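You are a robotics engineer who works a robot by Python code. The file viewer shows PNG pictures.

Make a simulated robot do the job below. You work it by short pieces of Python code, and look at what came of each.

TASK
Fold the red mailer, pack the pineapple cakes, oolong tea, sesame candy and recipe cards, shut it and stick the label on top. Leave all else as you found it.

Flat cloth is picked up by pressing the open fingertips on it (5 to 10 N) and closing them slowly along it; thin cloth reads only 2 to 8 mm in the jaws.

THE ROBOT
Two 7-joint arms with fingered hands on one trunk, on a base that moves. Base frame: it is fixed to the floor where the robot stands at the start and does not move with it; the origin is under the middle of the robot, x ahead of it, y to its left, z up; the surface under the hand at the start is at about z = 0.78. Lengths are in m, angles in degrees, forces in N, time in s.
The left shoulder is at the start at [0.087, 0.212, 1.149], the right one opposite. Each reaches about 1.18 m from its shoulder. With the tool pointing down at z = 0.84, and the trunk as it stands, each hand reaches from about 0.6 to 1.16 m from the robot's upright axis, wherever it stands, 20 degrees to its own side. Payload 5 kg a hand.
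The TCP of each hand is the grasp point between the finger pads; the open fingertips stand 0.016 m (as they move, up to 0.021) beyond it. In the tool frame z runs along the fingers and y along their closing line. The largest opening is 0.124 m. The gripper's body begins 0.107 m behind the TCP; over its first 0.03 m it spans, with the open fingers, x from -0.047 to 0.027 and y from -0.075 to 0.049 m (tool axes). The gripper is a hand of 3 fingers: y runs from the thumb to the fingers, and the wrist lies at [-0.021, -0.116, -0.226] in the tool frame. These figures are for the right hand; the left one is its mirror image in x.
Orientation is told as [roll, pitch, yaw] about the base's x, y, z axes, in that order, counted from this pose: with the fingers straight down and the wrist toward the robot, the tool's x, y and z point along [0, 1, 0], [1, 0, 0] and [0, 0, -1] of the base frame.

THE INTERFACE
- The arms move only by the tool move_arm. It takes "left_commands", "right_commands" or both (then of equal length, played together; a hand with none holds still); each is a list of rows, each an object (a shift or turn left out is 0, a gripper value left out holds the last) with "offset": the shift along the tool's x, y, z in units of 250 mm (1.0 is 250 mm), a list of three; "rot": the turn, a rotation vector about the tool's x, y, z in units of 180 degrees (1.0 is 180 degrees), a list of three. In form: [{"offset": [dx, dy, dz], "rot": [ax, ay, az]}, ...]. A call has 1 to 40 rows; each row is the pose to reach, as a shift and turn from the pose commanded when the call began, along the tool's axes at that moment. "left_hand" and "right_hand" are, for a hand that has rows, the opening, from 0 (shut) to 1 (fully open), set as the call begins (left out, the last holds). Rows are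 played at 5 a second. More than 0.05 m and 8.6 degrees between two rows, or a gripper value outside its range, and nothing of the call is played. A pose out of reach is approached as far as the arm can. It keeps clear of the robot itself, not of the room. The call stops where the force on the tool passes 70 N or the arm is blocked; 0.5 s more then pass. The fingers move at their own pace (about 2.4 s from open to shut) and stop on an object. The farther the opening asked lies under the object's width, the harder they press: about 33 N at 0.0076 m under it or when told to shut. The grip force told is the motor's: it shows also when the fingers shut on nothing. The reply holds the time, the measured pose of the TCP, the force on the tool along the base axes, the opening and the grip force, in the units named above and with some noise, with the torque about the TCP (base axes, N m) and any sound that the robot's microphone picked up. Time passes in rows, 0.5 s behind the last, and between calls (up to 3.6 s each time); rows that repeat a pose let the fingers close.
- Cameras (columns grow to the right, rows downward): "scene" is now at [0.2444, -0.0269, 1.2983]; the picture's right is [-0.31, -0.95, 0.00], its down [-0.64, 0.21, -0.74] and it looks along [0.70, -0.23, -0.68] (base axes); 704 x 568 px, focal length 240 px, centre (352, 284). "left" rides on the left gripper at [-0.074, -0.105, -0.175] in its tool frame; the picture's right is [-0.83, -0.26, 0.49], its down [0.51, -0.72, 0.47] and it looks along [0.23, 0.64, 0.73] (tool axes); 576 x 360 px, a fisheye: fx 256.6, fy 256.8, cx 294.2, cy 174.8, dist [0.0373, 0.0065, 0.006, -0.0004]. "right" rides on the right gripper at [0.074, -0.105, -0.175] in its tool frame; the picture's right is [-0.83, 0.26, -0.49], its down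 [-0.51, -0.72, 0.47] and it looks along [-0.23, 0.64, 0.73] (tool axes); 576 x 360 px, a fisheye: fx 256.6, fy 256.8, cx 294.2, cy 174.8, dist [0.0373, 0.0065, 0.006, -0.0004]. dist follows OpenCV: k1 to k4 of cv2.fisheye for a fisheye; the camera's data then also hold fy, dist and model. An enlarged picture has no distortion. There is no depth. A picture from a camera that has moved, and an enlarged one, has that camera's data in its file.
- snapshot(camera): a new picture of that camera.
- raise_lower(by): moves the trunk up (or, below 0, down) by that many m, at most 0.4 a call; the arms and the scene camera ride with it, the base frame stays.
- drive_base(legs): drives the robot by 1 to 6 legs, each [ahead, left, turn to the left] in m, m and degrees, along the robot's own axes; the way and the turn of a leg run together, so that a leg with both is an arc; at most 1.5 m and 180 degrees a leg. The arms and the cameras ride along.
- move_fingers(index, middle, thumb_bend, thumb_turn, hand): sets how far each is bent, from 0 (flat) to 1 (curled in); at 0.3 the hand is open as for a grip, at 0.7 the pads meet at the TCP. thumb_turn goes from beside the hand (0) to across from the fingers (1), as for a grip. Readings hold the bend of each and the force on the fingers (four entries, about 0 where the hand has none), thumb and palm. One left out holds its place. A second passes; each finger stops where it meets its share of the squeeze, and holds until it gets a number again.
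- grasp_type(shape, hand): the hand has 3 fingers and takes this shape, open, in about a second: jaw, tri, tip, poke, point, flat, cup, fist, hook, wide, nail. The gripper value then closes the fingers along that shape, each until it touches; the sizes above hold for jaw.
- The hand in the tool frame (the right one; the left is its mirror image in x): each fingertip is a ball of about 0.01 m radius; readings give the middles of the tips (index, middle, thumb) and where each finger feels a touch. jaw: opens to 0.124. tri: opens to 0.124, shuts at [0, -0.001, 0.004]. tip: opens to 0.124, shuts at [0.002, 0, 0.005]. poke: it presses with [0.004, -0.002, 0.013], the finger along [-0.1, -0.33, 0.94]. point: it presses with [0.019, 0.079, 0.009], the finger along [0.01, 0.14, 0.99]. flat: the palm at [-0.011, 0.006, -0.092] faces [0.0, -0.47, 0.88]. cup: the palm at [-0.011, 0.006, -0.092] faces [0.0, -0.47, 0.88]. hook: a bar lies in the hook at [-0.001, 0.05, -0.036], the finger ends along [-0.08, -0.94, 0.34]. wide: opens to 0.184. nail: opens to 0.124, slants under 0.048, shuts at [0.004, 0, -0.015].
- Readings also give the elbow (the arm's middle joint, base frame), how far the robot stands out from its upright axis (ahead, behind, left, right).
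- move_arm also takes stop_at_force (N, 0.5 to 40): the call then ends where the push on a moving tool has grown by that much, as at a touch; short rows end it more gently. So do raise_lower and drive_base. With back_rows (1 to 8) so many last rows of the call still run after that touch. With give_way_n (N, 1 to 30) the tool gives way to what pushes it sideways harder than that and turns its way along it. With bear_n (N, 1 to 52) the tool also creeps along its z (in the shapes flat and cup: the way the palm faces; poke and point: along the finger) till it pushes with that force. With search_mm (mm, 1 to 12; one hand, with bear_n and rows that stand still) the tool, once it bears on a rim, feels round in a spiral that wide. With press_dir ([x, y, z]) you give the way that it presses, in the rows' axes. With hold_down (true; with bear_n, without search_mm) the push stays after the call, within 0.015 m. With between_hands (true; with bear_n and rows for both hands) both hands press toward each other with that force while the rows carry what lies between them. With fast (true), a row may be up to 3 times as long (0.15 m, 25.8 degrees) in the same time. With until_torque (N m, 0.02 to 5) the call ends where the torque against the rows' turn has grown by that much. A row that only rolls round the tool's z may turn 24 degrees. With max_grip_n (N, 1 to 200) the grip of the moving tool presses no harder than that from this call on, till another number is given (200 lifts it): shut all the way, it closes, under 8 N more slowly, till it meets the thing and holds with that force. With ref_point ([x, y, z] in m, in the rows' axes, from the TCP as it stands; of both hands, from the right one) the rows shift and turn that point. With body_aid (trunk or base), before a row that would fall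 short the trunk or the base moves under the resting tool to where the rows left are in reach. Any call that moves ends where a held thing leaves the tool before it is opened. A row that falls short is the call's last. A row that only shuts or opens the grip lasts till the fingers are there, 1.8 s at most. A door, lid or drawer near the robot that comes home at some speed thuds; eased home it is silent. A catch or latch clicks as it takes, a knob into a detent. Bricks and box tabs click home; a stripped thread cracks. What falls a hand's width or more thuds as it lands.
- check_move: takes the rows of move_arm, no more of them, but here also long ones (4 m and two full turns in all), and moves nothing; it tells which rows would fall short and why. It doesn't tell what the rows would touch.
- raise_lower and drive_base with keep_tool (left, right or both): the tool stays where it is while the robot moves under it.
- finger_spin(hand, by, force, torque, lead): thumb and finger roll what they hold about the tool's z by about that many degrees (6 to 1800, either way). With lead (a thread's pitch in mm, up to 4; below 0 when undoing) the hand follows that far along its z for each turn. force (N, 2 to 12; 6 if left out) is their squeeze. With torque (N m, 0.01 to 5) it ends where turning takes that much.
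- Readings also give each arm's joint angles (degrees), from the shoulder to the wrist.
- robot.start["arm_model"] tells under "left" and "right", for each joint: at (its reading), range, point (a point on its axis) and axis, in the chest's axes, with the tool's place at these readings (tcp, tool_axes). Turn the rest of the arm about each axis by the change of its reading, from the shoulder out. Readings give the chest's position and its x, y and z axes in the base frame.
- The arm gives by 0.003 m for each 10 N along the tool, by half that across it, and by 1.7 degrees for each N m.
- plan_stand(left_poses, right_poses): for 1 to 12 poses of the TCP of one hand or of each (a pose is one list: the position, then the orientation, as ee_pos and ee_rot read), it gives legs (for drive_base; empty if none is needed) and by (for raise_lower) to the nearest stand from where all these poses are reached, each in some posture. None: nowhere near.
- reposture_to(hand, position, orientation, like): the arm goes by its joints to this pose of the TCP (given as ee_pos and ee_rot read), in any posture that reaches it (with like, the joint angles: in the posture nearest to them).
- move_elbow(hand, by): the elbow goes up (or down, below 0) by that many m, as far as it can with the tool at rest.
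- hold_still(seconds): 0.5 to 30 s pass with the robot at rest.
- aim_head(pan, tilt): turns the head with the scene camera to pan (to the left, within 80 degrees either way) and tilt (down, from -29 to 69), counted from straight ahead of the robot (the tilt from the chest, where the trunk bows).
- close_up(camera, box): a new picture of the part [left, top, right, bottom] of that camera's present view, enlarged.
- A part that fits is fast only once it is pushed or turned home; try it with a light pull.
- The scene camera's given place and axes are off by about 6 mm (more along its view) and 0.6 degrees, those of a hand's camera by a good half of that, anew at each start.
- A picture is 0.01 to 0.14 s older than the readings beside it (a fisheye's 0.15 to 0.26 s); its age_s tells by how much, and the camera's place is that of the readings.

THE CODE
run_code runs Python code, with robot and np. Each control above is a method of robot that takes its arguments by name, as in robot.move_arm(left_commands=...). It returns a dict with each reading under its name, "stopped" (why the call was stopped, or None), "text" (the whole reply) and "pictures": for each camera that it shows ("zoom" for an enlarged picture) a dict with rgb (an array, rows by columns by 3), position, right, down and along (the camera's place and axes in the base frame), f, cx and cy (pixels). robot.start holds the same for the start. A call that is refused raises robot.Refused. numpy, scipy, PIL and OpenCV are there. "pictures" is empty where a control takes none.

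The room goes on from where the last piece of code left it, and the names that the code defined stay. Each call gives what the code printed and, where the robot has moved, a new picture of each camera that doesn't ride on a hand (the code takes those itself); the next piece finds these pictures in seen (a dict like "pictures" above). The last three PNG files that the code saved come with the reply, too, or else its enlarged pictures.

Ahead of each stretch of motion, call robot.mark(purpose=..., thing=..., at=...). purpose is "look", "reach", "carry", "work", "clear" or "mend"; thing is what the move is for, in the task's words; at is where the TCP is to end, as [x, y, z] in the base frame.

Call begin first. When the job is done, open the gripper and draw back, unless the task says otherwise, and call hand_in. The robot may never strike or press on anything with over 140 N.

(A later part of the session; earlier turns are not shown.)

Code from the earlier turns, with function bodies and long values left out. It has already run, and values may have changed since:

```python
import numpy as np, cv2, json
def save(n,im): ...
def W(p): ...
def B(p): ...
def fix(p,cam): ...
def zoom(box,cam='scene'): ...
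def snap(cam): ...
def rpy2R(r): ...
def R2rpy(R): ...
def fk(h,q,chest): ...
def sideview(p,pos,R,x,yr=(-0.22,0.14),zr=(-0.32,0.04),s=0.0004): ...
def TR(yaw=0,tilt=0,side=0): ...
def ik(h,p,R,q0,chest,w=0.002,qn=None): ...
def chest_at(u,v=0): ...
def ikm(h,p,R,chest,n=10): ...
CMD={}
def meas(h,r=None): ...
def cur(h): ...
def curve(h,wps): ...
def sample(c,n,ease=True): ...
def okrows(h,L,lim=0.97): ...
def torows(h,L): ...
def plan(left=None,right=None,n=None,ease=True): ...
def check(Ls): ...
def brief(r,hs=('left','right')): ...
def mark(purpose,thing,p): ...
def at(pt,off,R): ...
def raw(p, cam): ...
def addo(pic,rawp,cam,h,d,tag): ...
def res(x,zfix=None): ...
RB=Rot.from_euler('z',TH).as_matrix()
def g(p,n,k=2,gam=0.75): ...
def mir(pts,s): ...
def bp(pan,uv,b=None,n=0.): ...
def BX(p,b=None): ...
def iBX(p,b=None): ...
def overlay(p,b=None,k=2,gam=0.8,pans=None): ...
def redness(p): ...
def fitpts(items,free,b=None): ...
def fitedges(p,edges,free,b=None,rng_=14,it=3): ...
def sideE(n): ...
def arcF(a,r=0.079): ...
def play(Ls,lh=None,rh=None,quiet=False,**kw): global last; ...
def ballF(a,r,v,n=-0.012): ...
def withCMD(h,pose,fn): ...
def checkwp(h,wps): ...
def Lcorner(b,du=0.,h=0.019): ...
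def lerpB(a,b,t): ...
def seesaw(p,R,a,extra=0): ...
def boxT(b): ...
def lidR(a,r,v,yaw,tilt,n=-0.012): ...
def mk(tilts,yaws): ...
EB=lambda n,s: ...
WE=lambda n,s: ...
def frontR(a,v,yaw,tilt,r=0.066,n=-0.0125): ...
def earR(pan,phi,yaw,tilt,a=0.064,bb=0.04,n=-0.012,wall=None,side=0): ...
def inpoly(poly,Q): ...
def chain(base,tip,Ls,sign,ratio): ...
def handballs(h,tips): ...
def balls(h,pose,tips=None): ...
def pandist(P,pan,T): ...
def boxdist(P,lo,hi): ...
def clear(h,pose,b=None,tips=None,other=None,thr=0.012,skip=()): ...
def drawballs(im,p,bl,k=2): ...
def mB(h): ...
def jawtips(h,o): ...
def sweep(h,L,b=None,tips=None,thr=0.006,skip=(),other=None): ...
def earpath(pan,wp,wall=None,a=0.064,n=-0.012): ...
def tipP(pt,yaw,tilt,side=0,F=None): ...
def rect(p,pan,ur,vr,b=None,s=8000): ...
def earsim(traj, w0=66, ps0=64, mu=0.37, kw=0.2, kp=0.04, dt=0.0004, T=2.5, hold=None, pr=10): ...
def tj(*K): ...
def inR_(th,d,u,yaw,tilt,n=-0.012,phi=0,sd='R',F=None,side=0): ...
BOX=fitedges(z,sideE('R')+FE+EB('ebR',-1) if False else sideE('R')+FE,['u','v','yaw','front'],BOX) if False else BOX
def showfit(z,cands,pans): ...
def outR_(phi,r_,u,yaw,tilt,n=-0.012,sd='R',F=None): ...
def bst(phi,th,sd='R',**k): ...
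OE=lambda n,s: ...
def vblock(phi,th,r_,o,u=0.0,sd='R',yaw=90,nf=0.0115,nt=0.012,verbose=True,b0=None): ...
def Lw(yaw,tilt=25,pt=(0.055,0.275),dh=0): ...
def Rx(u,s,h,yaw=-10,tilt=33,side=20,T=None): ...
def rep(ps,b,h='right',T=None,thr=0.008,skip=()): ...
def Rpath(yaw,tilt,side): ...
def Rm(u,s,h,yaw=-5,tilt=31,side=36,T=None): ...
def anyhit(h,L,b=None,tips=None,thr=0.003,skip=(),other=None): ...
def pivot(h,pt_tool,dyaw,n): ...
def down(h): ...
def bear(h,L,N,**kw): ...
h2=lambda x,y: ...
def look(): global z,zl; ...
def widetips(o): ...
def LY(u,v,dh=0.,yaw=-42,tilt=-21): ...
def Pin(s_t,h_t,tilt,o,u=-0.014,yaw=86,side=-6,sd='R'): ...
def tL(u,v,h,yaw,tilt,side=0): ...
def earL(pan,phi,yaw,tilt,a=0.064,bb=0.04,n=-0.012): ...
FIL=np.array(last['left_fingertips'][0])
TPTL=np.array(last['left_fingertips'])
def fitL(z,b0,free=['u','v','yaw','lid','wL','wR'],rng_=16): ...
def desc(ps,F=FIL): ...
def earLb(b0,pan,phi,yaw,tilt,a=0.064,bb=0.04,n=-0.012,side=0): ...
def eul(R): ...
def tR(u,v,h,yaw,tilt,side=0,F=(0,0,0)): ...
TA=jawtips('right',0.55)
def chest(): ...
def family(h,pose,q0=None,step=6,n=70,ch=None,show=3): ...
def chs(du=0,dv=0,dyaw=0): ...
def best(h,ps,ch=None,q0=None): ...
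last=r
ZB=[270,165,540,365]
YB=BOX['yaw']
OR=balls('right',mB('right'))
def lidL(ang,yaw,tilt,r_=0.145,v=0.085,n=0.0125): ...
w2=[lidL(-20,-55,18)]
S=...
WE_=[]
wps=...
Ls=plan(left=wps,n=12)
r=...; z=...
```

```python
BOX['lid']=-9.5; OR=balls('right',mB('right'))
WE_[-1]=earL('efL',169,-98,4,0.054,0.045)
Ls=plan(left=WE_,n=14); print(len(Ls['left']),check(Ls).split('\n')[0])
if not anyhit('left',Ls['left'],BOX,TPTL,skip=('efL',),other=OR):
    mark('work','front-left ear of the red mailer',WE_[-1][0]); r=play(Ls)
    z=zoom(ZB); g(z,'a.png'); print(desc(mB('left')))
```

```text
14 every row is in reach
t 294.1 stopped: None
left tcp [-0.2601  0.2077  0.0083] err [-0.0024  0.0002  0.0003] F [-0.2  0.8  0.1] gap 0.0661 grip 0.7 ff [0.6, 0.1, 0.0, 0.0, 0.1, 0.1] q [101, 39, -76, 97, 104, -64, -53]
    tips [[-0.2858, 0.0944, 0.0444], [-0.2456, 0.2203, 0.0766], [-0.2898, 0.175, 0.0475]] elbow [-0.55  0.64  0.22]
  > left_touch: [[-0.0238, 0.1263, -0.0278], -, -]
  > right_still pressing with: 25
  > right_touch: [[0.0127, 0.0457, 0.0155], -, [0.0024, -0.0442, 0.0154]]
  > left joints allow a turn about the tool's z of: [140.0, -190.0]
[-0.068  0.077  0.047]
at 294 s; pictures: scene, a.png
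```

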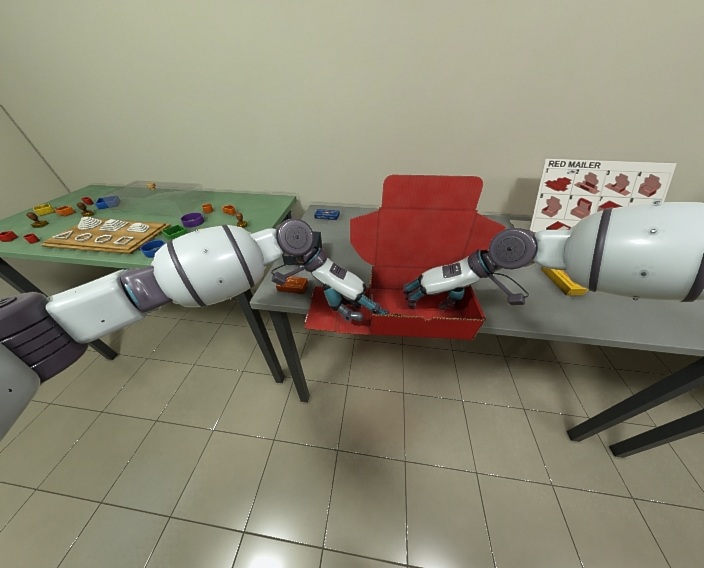

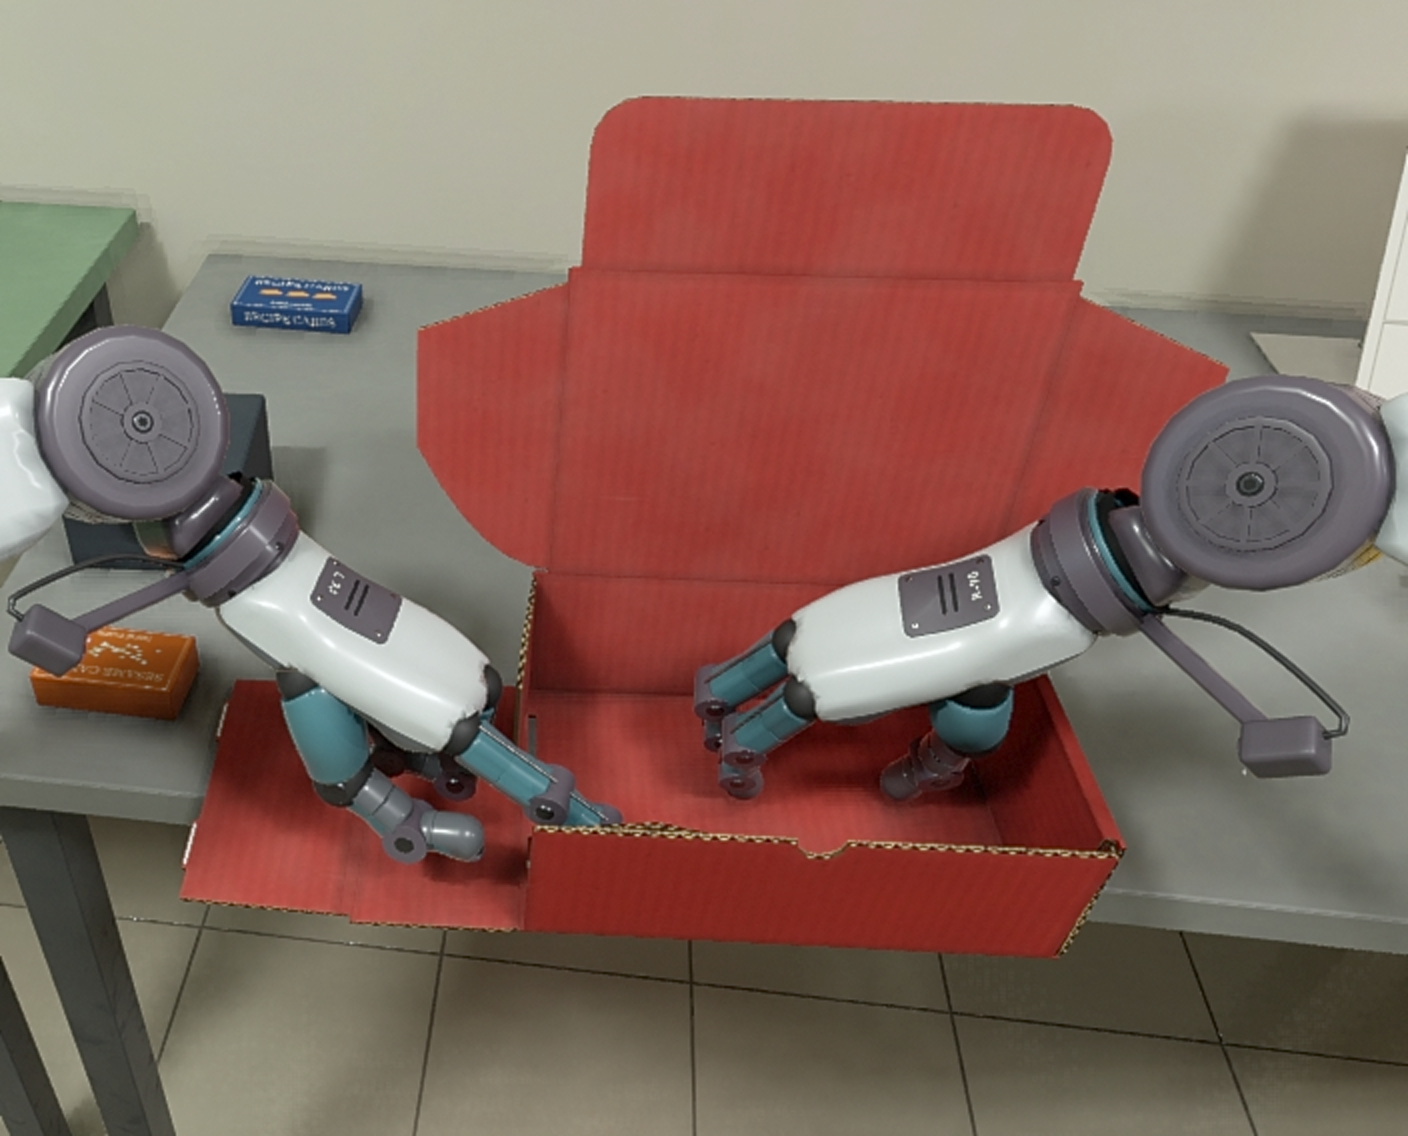

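```python
bE=dict(BOX,efL=87)
def flL(phi,th,d,u,yaw,tilt,n=-0.012): return inR_(th,d,u,YB+yaw,tilt,n,phi,'L',FIL)
W1=[earL('efL',140,-95,4,0.055,0.046),earL('efL',105,-90,6,0.058,0.048),tL(-0.03,0.165,0.055,-84,10)]
W2=[tL(-0.07,0.24,0.06,-74,20),tL(-0.115,0.275,0.025,-66,30),tL(-0.112,0.278,-0.022,-62,36),flL(0,0,0.04,-0.058,-62,38,-0.026)]
Ls=plan(left=W1+W2,n=12); print(len(Ls['left']),check(Ls).split('\n')[0]); sweep('left',Ls['left'],bE,TPTL,thr=0.01,other=OR)
for phi,th,d,yaw,tilt in [(3,2,0.04,-62,38),(20,15,0.04,-64,34),(45,22,0.04,-68,28),(70,25,0.042,-74,24),(89,30,0.048,-80,22),(89,60,0.06,-84,18),(85,90,0.062,-86,14),(75,115,0.062,-86,12),(65,135,0.062,-86,12)]:
    ps=flL(phi,th,d,-0.05 if phi<30 else -0.03,yaw,tilt); print(phi,th,desc(ps),clear('left',ps,bst(phi,th,'L',efL=88),TPTL,thr=0.012,other=OR),checkwp('left',[ps])[:40])
A2=tR(0.012,-0.055,0.024,86,2,-14); T25=jawtips('right',0.25); rep(A2,bst(90,104,'L'),'right',T25,thr=0.03)
```

```text
12 every row is in reach
   left 0 index-efL -4
   left 1 index-efL -11, indextip-efL -10
   left 10 index-inL 6, indextip-inL 7
   left 11 index-inL -1, indextip-inL 5
3 2 [-0.05   0.263 -0.002] index-inL -11, indextip-inL -8 every row is in reach
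20 15 [-0.05   0.256  0.047] index-inL 0, indextip-inL 0 every row is in reach
45 22 [-0.03   0.221  0.099] indextip-inL 1, index-inL 10 every row is in reach
70 25 [-0.03   0.169  0.13 ] indextip-inL 1 every row is in reach
89 30 [-0.03   0.118  0.139] indextip-inL 1 every row is in reach
89 60 [-0.03   0.084  0.132] indextip-inL 2 every row is in reach
85 90 [-0.03   0.073  0.106] thumbtip-outL 2, thumbtip-spL 2, indextip-inL 2, thumbtip-inL 8 every row is in reach
75 115 [-0.03   0.084  0.087] thumbtip-outL 0, middle-outL 10, thumbtip-spL 2, middle-spL 11, indextip-inL 3, thumbtip-inL 8 every row is in reach
65 135 [-0.03   0.098  0.071] index-efL 5, indextip-efL 9, thumbtip-outL 6, middle-outL 9, middle-spL 10, thumbtip-spL 11, indextip-inL 2 every row is in reach
[[0.008, -0.029, 0.016], [0.031, -0.031, 0.021], [0.012, -0.081, 0.017]] indextip-base 3, thumbtip-base 4, middletip-base 9, thumb-base 21, index-base 21, middle-base 25, thumb-efR 18, thumb-ebR 21, thumbtip-ebR 28, thumb-outR 20, thumb-spR 14, thumb-inR 12, thumbtip-inR 23, indextip-table 5, thumbtip-table 6, middletip-table 11, thumb-table 23, index-table 23, middle-table 27
at 295 s; pictures: scene
```

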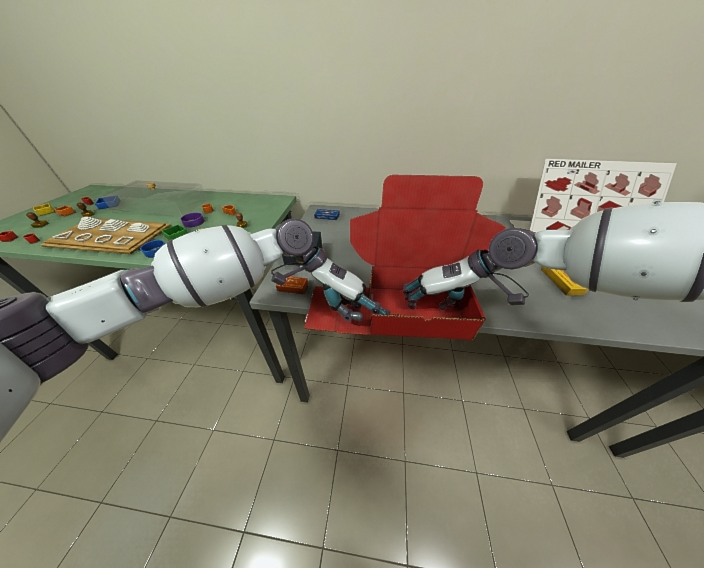

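```python
W2=[tL(-0.075,0.24,0.06,-72,24),tL(-0.116,0.272,0.022,-62,38),tL(-0.110,0.275,-0.024,-58,46),flL(0,0,0.04,-0.058,-58,48,-0.026)]
La=plan(left=W1+W2,n=13)['left']; print(len(La),check({'left':La}).split('\n')[0]); sweep('left',La,bE,TPTL,thr=0.008,other=OR)
pR,RR=CMD['right']; k0=5
Rr=plan(right=[(mB('right')[0]+[0,-0.001,0.009],RR),tR(0.012,-0.053,0.031,86,2,-14),tR(0.012,-0.055,0.0225,86,2,-14)],n=len(La)-k0)['right']
sweep('right',Rr,BOX,T25,thr=0.004); sweep('right',Rr,BOX,TA,thr=0.004,skip=('base','table'))
print([np.round(desc((B(p),R)),3).tolist() for p,R in La])
```

```text
13 every row is in reach
   left 0 index-efL -4
   left 1 index-efL -12, indextip-efL -11
   left 12 index-inL 7, indextip-inL 8
   right 0 indextip-base -4, thumbtip-base -3, middletip-base 1, indextip-table -2, thumbtip-table -1, middletip-table 3
   right 1 indextip-base 3
   right 7 indextip-base 2, thumbtip-base 3, indextip-table 4
[[-0.048, 0.088, 0.048], [-0.03, 0.121, 0.05], [-0.028, 0.156, 0.054], [-0.038, 0.184, 0.058], [-0.053, 0.212, 0.061], [-0.069, 0.234, 0.061], [-0.086, 0.248, 0.057], [-0.105, 0.261, 0.044], [-0.116, 0.27, 0.027], [-0.115, 0.274, -0.003], [-0.109, 0.275, -0.024], [-0.08, 0.267, -0.024], [-0.058, 0.262, -0.024]]
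at 295 s; pictures: scene
```

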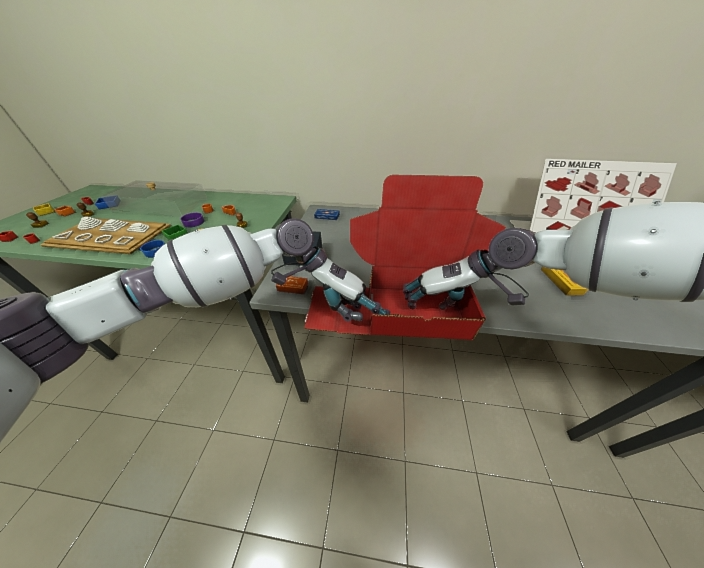

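```python
up_=mB('right')[0]+[0,-0.001,0.009]
R1=[CMD['right']]*3+[((CMD['right'][0]+W(up_))/2,RR),(W(up_),RR)]
mark('reach','left flap of the red mailer',W2[-1][0])
r=play({'left':La[:5],'right':R1})
if not r['stopped']:
    CMD['right']=(meas('right')[0],RR)
    Rr=plan(right=[tR(0.012,-0.053,0.031,86,2,-14),tR(0.012,-0.055,0.0235,86,2,-14)],n=8)['right']
    r=play({'left':La[5:],'right':Rr},rh=0.25)
if not r['stopped']:
    mark('work','floor of the red mailer',mB('right')[0]); r=bear('right',[CMD['right']]*3,25)
z=zoom(ZB); g(z,'a.png'); print(desc(mB('left'))); b=fitL(z,BOX,['u','v','yaw','lid'])
```

```text
t 297.3 stopped: None
left tcp [-0.2922  0.3362 -0.0035] err [0.0002 0.0037 0.0012] F [-0.5 -0.3 -0.5] gap 0.0697 grip 0.1 ff [0.1, 0.0, 0.1, 0.0, 0.0, 0.1] q [87, 59, -68, 106, 113, -47, -57]
    tips [[-0.2792, 0.2299, 0.064], [-0.2875, 0.368, 0.0597], [-0.3114, 0.3057, 0.0435]] elbow [-0.7   0.74  0.22]
right tcp [-0.1995 -0.0149  0.0236] err [-0.0007 -0.0005 -0.0048] F [ 0.3 -0.2 -0.1] gap 0.0676 grip 0.2 ff [0.0, 0.0, 0.0, 0.1, 0.1, 0.0] q [-43, 121, 56, 108, 113, -30, -55]
    tips [[-0.2066, 0.03, 0.0179], [-0.1831, 0.0291, 0.023], [-0.1993, -0.0598, 0.0197]] elbow [-0.5  -0.45  0.42]
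  > left joints allow a turn about the tool's z of: [150.0, -30.0]
  > right joints allow a turn about the tool's z of: [10.0, -160.0]
t 300.3 stopped: None
left tcp [-0.3081  0.3299 -0.134 ] err [-0.001  -0.0029 -0.0007] F [-0.8  0.2  0.1] gap 0.0681 grip 0.1 ff [0.1, 0.0, 0.0, 0.0, 0.0, 0.0] q [41, 47, -33, 98, 141, -34, -102]
    tips [[-0.2878, 0.274, -0.0255], [-0.33, 0.3846, -0.0945], [-0.3316, 0.3174, -0.0811]] elbow [-0.84  0.67  0.04]
right tcp [-0.1946 -0.0361  0.0229] err [ 0.0019 -0.0016 -0.0006] F [ 0.   0.  -0.2] gap 0.0307 grip 0.1 ff [0.0, 0.0, 0.0, 0.0, 0.0, 0.0] q [-44, 119, 58, 107, 116, -32, -60]
    tips [[-0.201, -0.0105, 0.0167], [-0.1787, -0.0101, 0.0228], [-0.1938, -0.0628, 0.0176]] elbow [-0.51 -0.46  0.4 ]
  > left joints allow a turn about the tool's z of: [150.0, -80.0]
  > right joints allow a turn about the tool's z of: [10.0, -160.0]
t 301.1 stopped: None
right tcp [-0.1953 -0.0346  0.0209] err [ 0.0012 -0.0001 -0.0026] F [-3.4 -1.  21.2] gap 0.0314 grip 0.0 ff [10.1, 0.0, 0.0, 0.0, 11.1, 0.1] q [-44, 119, 57, 107, 115, -31, -59]
    tips [[-0.2018, -0.0095, 0.0153], [-0.1793, -0.0086, 0.0206], [-0.1932, -0.0612, 0.0159]] elbow [-0.51 -0.46  0.4 ]
  > left_mean force: [0.11, -0.15, -0.11]
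  > right_mean force: [-1.14, -1.5, 12.6]
  > right_still pressing with: 25
  > right_touch: [[0.0127, 0.0252, 0.0166], -, [0.0046, -0.0314, 0.0164]]
  > right joints allow a turn about the tool's z of: [10.0, -160.0]
[-0.062  0.26  -0.024]
{'u': -0.2123, 'v': 0.0194, 'yaw': 3.5346, 'lid': -9.7011} 108 of 108 med px 0.53
at 301 s; pictures: scene, a.png
```

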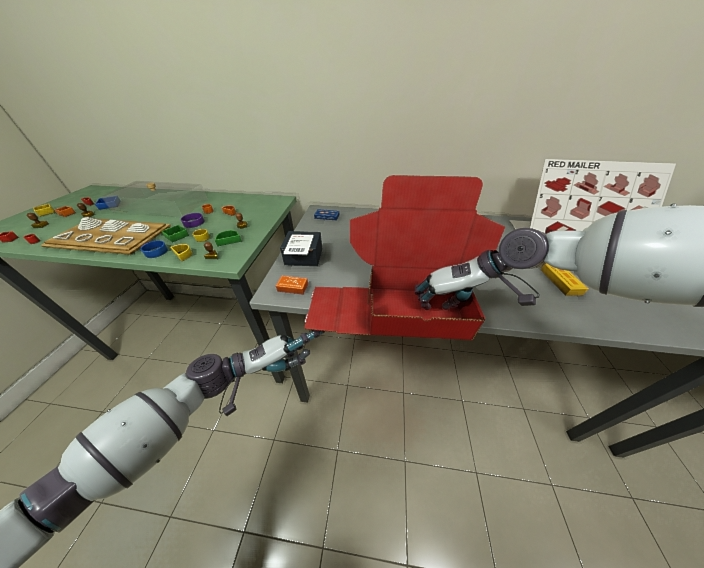

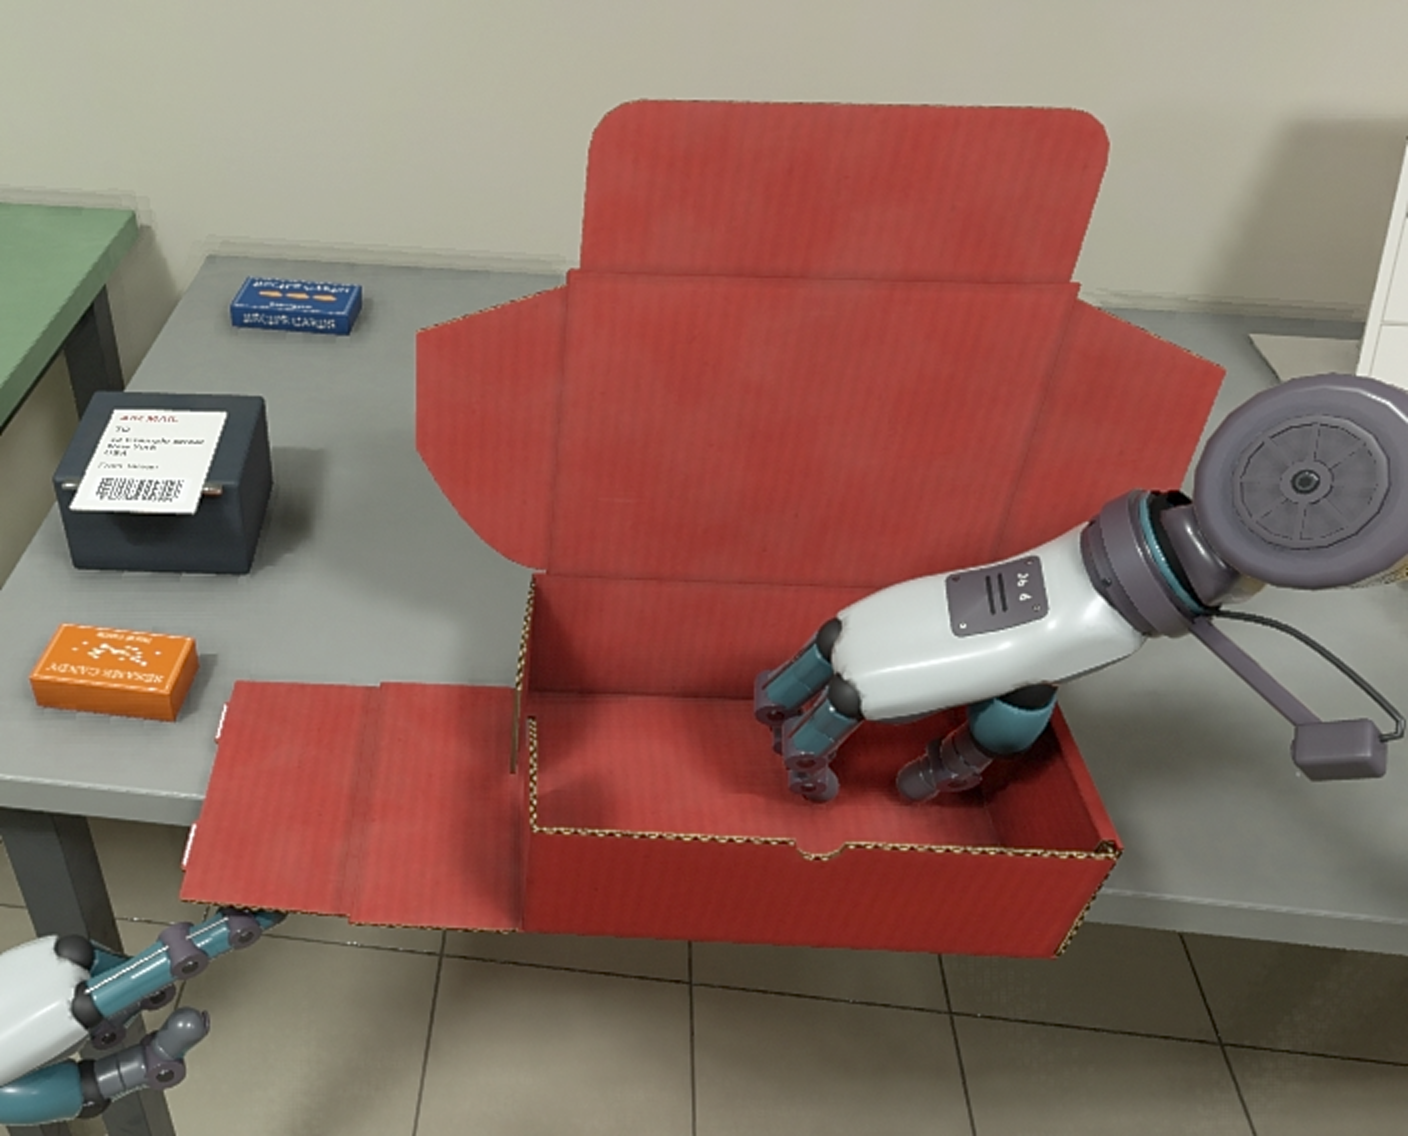

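```python
BOX.update({k:float(b[k]) for k in ['u','v','yaw','lid']}); YB=BOX['yaw']; BOX['efL']=91.; OR=balls('right',mB('right'))
wps=[]
for phi,th,d,u,yaw,tilt in [(4,2,0.034,-0.056,-58,48),(22,10,0.03,-0.05,-61,42),(50,12,0.027,-0.04,-67,32),(72,12,0.027,-0.03,-73,26),(87,14,0.03,-0.025,-78,24)]:
    ps=flL(phi,th,d,u,yaw,tilt); wps.append(ps); print(phi,th,desc(ps),clear('left',ps,bst(phi,th,'L'),TPTL,thr=0.012,other=OR))
Ls=plan(left=wps,n=13); print(len(Ls['left']),check(Ls).split('\n')[0])
if not anyhit('left',Ls['left'],BOX,TPTL,skip=('inL','spL','outL'),other=OR):
    mark('work','left wall of the red mailer',wps[-1][0]); r=play(Ls)
    z=zoom(ZB); g(z,'a.png'); print(desc(mB('left'))); pr_=snap('right'); g(pr_,'b.png')
```

```text
4 2 [-0.056  0.257  0.   ] index-inL -5, indextip-inL -4
22 10 [-0.05   0.247  0.042] indextip-inL 0, index-inL 2
50 12 [-0.04   0.212  0.09 ] indextip-inL 0, index-inL 9
72 12 [-0.03   0.174  0.113] indextip-inL 0
87 14 [-0.025  0.142  0.124] indextip-inL 0
13 every row is in reach
t 304.9 stopped: None
left tcp [-0.2568  0.2546  0.0459] err [ 0.0001 -0.0018 -0.0011] F [ 0.5  2.  -0.5] gap 0.0666 grip 0.6 ff [0.8, 0.1, 0.1, 0.0, 0.0, 0.0] q [88, 50, -63, 104, 112, -46, -52]
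    tips [[-0.2463, 0.1587, 0.1196], [-0.2535, 0.2933, 0.1053], [-0.2776, 0.2298, 0.0955]] elbow [-0.65  0.71  0.19]
  > left_touch: [[-0.0218, 0.1276, -0.0268], -, -]
  > right_still pressing with: 25
  > right_touch: [[0.0128, 0.0245, 0.0159], -, [0.0028, -0.0308, 0.0168]]
  > left joints allow a turn about the tool's z of: [150.0, -30.0]
[-0.025  0.14   0.123]
at 305 s; pictures: scene, a.png, b.png
```

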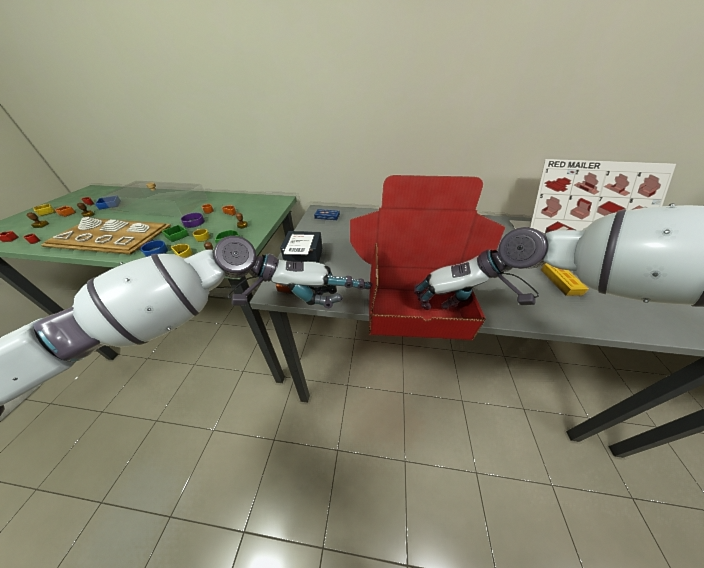

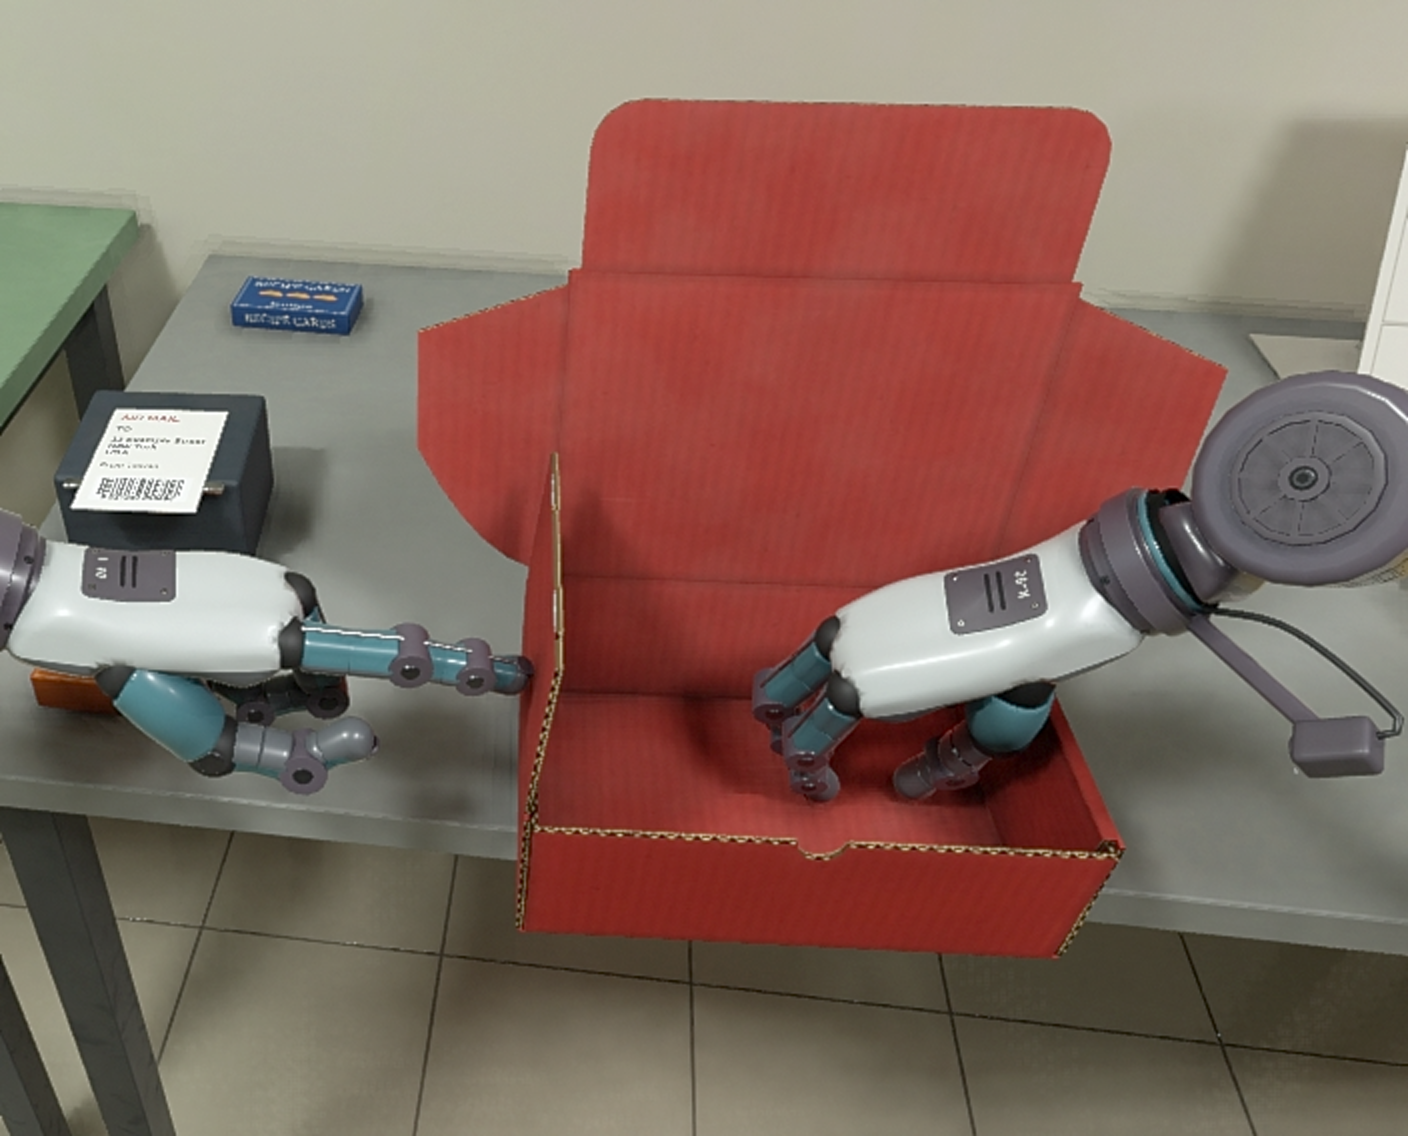

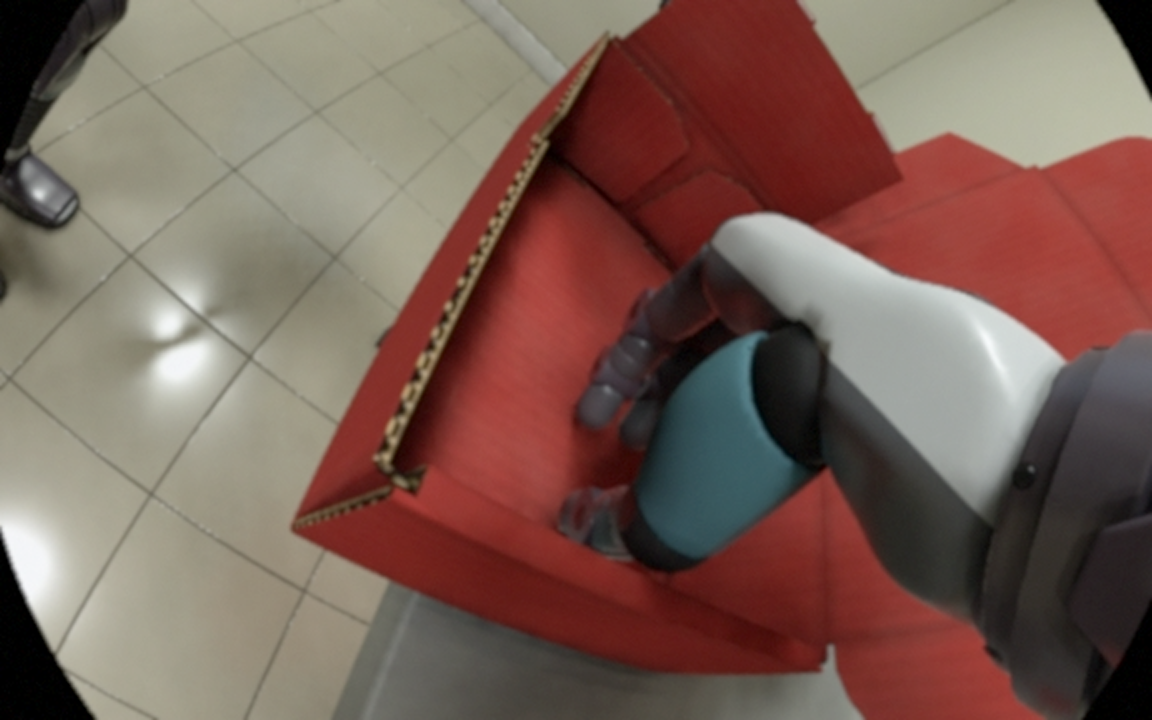

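```python
def vb2(phi,th,r_,u=-0.01,yaw=-86,f=TPTL[0],t=TPTL[2],T=TPTL,nf=0.0115,nt=0.0125,side=0):
    b=bst(phi,th,'L'); v=f-t; D=np.hypot(v[1],v[2])
    Pt=bp('outL',(u,0.132+r_),b,-nt); Pf=lambda d: bp('inL',(u,0.2195+d),b,-nf)
    ds=np.linspace(0.1,0.0,201); e=np.array([np.linalg.norm(Pf(d)-Pt)-D for d in ds]); i=np.where(e<0)[0]; d=ds[i[0]] if len(i) else ds[np.argmin(e)]
    w=Pf(d)-Pt; tilt=np.degrees(np.arctan2(w[2],np.hypot(w[0],w[1]))+np.arctan2(v[2],v[1]))
    R=TR(YB+yaw,tilt,side); p=at(Pt,t,R)
    print('phi',phi,'th',th,'d %.3f tilt %.0f'%(d,tilt),'thumb',np.round(iBX(Pt),3),'fing',np.round(iBX(p+RB.T@R@f),3),'|',clear('left',(p,R),b,T,thr=0.01,other=OR,skip=('efL','ebL')))
    return p,R
TPTL2=np.array(last['left_fingertips']); print(TPTL2)
wps=[]
for phi,th,d,u,yaw,tilt in [(90,35,0.042,-0.018,-81,27),(90,60,0.052,-0.01,-84,29),(89,80,0.056,-0.005,-86,29)]:
    ps=flL(phi,th,d,u,yaw,tilt); wps.append(ps); print(phi,th,desc(ps),desc(ps,TPTL[2]),clear('left',ps,bst(phi,th,'L'),TPTL,thr=0.012,other=OR))
for phi,th,r_ in [(88,95,0.058),(88,110,0.052),(87,122,0.046),(87,130,0.042)]: wps.append(vb2(phi,th,r_,-0.025))
```

```text
[[-0.0157  0.117  -0.0282]
 [ 0.0138 -0.0088 -0.069 ]
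 [-0.0266  0.037  -0.0378]]
90 35 [-0.018  0.115  0.133] [-0.046  0.187  0.099] indextip-inL 1
90 60 [-0.01   0.088  0.127] [-0.034  0.16   0.09 ] indextip-inL 2
89 80 [-0.005  0.075  0.112] [-0.027  0.148  0.075] thumbtip-efL 9, thumbtip-outL 2, thumbtip-spL 5, indextip-inL 2, thumbtip-inL 12
phi 88 th 95 d 0.058 tilt 28 thumb [-0.025  0.147  0.06 ] fing [-0.003  0.073  0.094] | thumbtip-outL 0, indextip-inL -1
phi 88 th 110 d 0.062 tilt 19 thumb [-0.025  0.146  0.054] fing [-0.003  0.068  0.077] | thumbtip-outL 0, index-spL 9, indextip-inL -1, index-inL 8
phi 87 th 122 d 0.068 tilt 13 thumb [-0.025  0.147  0.047] fing [-0.003  0.067  0.061] | thumbtip-outL 0, index-outL 4, middle-outL 5, index-spL 2, middle-spL 5, indextip-inL -1, index-inL 2
phi 87 th 130 d 0.074 tilt 7 thumb [-0.025  0.147  0.043] fing [-0.003  0.066  0.049] | middle-outL 0, thumbtip-outL 0, index-outL 1, index-spL -3, middle-spL 1, index-inL -2, indextip-inL -1, middle-inL 7
at 305 s; pictures: none, as the robot has not moved
```

```python
wps=wps[:5]+[vb2(87,119,0.048,-0.025)]
Ls=plan(left=wps,n=11); print(len(Ls['left']),check(Ls).split('\n')[0],last['left_shape'],last['left_bend'])
if not anyhit('left',Ls['left'],bst(90,60,'L'),TPTL,skip=('inL','spL','outL'),other=OR):
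    mark('work','left inner wall of the red mailer',wps[-1][0]); r=play(Ls)
    z=zoom(ZB); g(z,'a.png'); print(desc(mB('left'))); pr_=snap('right'); g(pr_,'b.png')
```

```text
phi 87 th 119 d 0.066 tilt 14 thumb [-0.025  0.147  0.049] fing [-0.003  0.067  0.066] | thumbtip-outL 0, index-outL 6, middle-outL 7, index-spL 4, middle-spL 7, indextip-inL -1, index-inL 4
11 every row is in reach fingers [0.01, 1.0, 0.97, 0.84]
t 307.6 stopped: None
left tcp [-0.2188  0.1907  0.0066] err [-0.0005 -0.0051  0.0001] F [-2.1 -0.3  5.3] gap 0.0753 grip 2.8 ff [5.3, 0.1, 0.0, 0.1, 0.7, 0.1] q [95, 39, -71, 94, 106, -54, -52]
    tips [[-0.219, 0.0787, 0.0778], [-0.2089, 0.2185, 0.0711], [-0.2405, 0.1622, 0.0534]] elbow [-0.56  0.64  0.19]
  > left_touch: [[-0.0133, 0.074, -0.0604], -, [-0.0197, 0.047, -0.031]]
  > right_still pressing with: 25
  > right_touch: [[0.0133, 0.0269, 0.0158], -, [0.005, -0.0327, 0.016]]
  > left joints allow a turn about the tool's z of: [140.0, -190.0]
[-0.005  0.063  0.067]
at 308 s; pictures: scene, a.png, b.png
```

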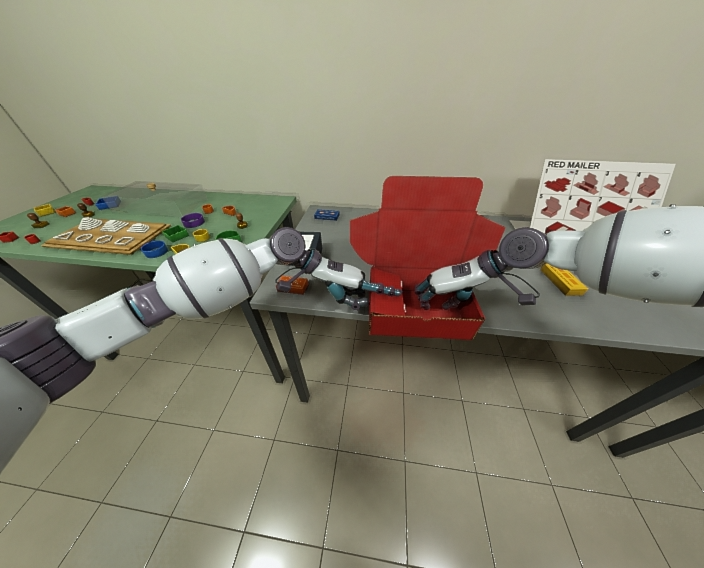

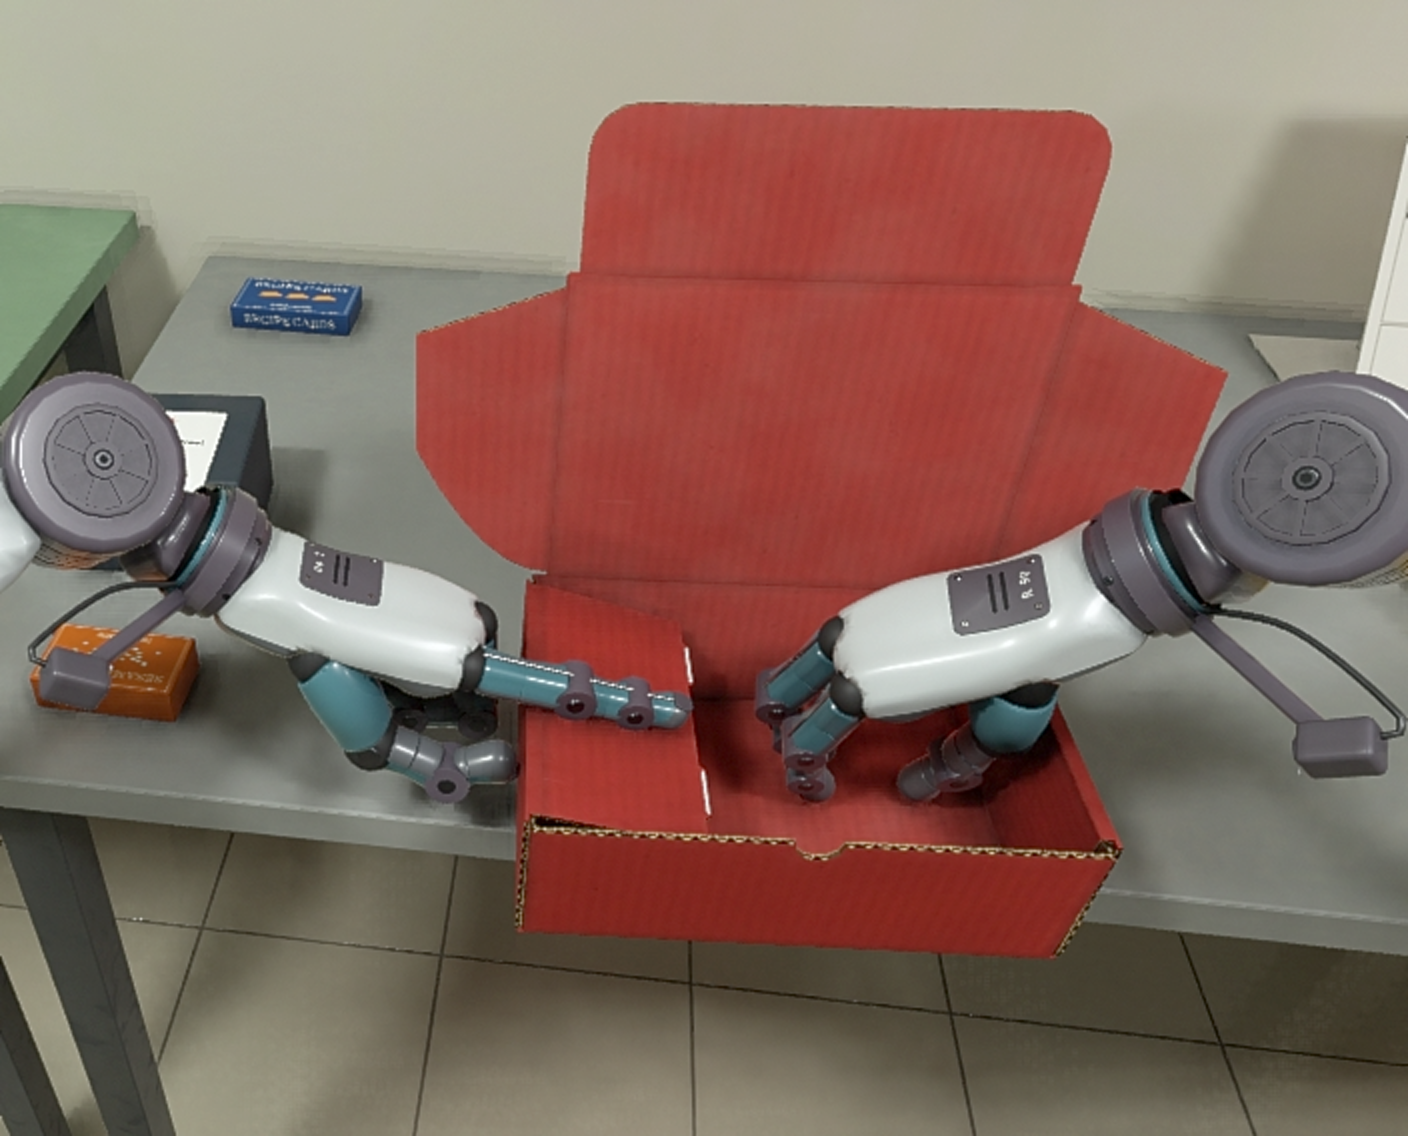

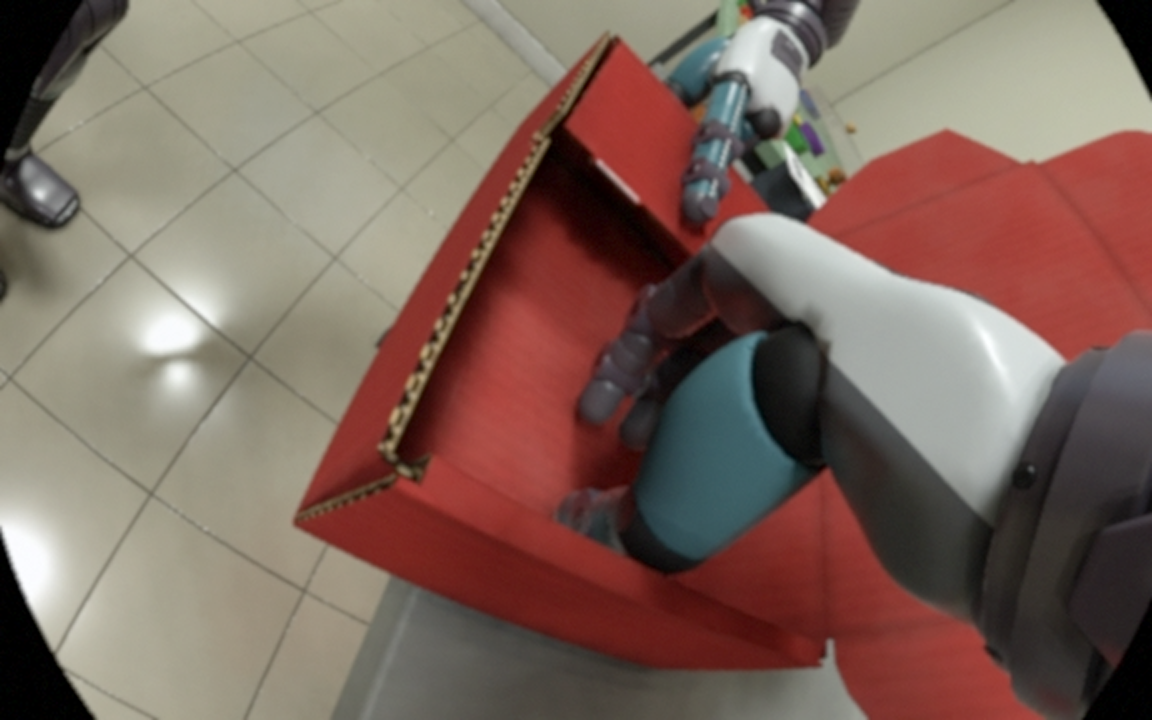

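```python
TL44=jawtips('left',0.44); FJ=(TL44[0]+TL44[1])/2; TL1=jawtips('left',1.0)
WB=[flL(88,88,0.06,-0.005,-86,22),flL(84,64,0.056,-0.005,-86,23),flL(66,58,0.058,-0.005,-86,23),flL(54,55,0.062,-0.005,-86,23)]
for ps,(phi,th) in zip(WB,[(88,88),(84,64),(66,58),(54,55)]): print(desc(ps),clear('left',ps,bst(phi,th,'L'),TPTL,thr=0.012,other=OR))
print('open jaw there'); rep(WB[-1],bst(45,54,'L'),'left',TL1,thr=0.03); rep(WB[-1],bst(45,54,'L'),'left',jawtips('left',0.1),thr=0.03)
def fj(phi,th,d,tilt,u=0.0,yaw=-88,n=-0.012,side=0): return inR_(th,d,u,YB+yaw,tilt,n,phi,'L',FJ,side)
for phi,th,d,tilt in [(45,54,.048,30),(70,56,.046,33),(86,65,.045,35),(88,82,.044,35)]:
    ps=fj(phi,th,d,tilt); print(phi,th,end=' '); rep(ps,bst(phi,th,'L'),'left',TL44,thr=0.012)
for a in [(89,95,0.052),(90,104,0.05)]: ps=vblock(*a,0.44,u=-0.004,sd='L',yaw=88)
ps=Pin(0.1455,0.05,4,0.44,u=-0.004,yaw=88,side=-3,sd='L'); rep(ps,bst(90,129,'L'),'left',TL44,thr=0.012); print(clear('left',ps,bst(90,129,'L'),TL44,thr=0.03,other=OR))
```

```text
[-0.005  0.07   0.105] thumbtip-efL 8, thumbtip-outL -1, thumbtip-spL 2, indextip-inL 2, thumbtip-inL 8
[-0.005  0.095  0.13 ] indextip-inL 2
[-0.005  0.141  0.139] indextip-inL 2
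[-0.005  0.172  0.139] indextip-inL 2
open jaw there
[[-0.0, 0.203, 0.089], [0.024, 0.203, 0.087], [-0.001, 0.336, 0.034]] middletip-outL 19, indextip-outL 21, middletip-spL 13, indextip-spL 14, middletip-inL 4, indextip-inL 4, middle-inL 7, index-inL 14, thumbtip-table 23
[[-0.003, 0.253, 0.065], [0.021, 0.254, 0.064], [0.003, 0.284, 0.053]] 
45 54 [[-0.012, 0.196, 0.117], [0.012, 0.196, 0.117], [-0.006, 0.262, 0.081]] middletip-inL 2, indextip-inL 2, middle-inL 3, index-inL 9
70 56 [[-0.012, 0.141, 0.131], [0.012, 0.141, 0.131], [-0.006, 0.204, 0.092]] middletip-inL 2, indextip-inL 2
86 65 [[-0.012, 0.1, 0.123], [0.012, 0.1, 0.122], [-0.006, 0.162, 0.081]] thumbtip-outL 12, middletip-inL 2, indextip-inL 2
88 82 [[-0.012, 0.088, 0.109], [0.012, 0.088, 0.109], [-0.006, 0.15, 0.067]] thumbtip-efL 11, thumbtip-ebL 10, thumbtip-outL 3, thumbtip-spL 11, middletip-inL 2, indextip-inL 2
phi 89 th 95 d 0.046 tilt 34 thumb [-0.004  0.145  0.054] fing [-0.004  0.082  0.094] | thumbtip-outL -1, middletip-inL -1, indextip-inL 0
phi 90 th 104 d 0.049 tilt 27 thumb [-0.004  0.144  0.052] fing [-0.004  0.077  0.084] | thumbtip-outL -1, middletip-inL -1, indextip-inL 0
[[-0.01, 0.071, 0.053], [0.014, 0.071, 0.054], [-0.004, 0.146, 0.05]] thumbtip-efL 7, thumbtip-ebL 5, thumb-ebL 11, thumbtip-outL 1, thumb-outL 7, thumb-spL 9, indextip-inL -1, middletip-inL -1
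thumbtip-efL 7, thumb-efL 13, thumbtip-ebL 5, thumb-ebL 11, thumbtip-outL 1, thumb-outL 7, thumb-spL 9, thumbtip-spL 14, indextip-inL -1, middletip-inL -1, thumb-inL 16, index-inL 17, thumbtip-inL 19, middle-inL 19
at 308 s; pictures: none, as the robot has not moved
```

```python
WB[0]=flL(87,88,0.06,-0.005,-86,22,-0.014); WB[-1]=flL(51,55,0.064,-0.005,-86,22)
Ls=plan(left=WB,n=7); print(len(Ls['left']),check(Ls).split('\n')[0])
mark('reach','left inner wall of the red mailer',WB[-1][0]); r=play(Ls)
if not r['stopped']:
    r=robot.grasp_type(shape='jaw',hand='left'); last=r; brief(r)
z=zoom(ZB); g(z,'a.png'); pr_=snap('right'); g(pr_,'b.png')
save('c.png',overlay(z,bst(45,54,'L')))
```

```text
7 every row is in reach
t 309.2 stopped: stopped in row 5 (left hand): the held thing left the tool; the commanded pose is now the measured one
left tcp [-0.2208  0.2093  0.0543] err [ 0.0052 -0.0882 -0.0109] F [ 0.3 -0.7  0.7] gap 0.0671 grip 0.8 ff [0.8, 0.1, 0.1, 0.1, 0.0, 0.0] q [92, 42, -65, 96, 114, -54, -56]
    tips [[-0.2257, 0.1096, 0.1278], [-0.2122, 0.2458, 0.1145], [-0.2426, 0.1872, 0.1046]] elbow [-0.59  0.66  0.19]
  > left_touch: [[-0.019, 0.1195, -0.0223], -, -]
  > right_still pressing with: 25
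  > right_touch: [[0.0128, 0.0288, 0.0167], -, [0.0054, -0.0311, 0.0157]]
  > left joints allow a turn about the tool's z of: [140.0, -190.0]
  > stopped in row 5 (left hand): the held thing left the tool; the commanded pose is now the measured one
at 310 s; pictures: scene, a.png, b.png, c.png
```

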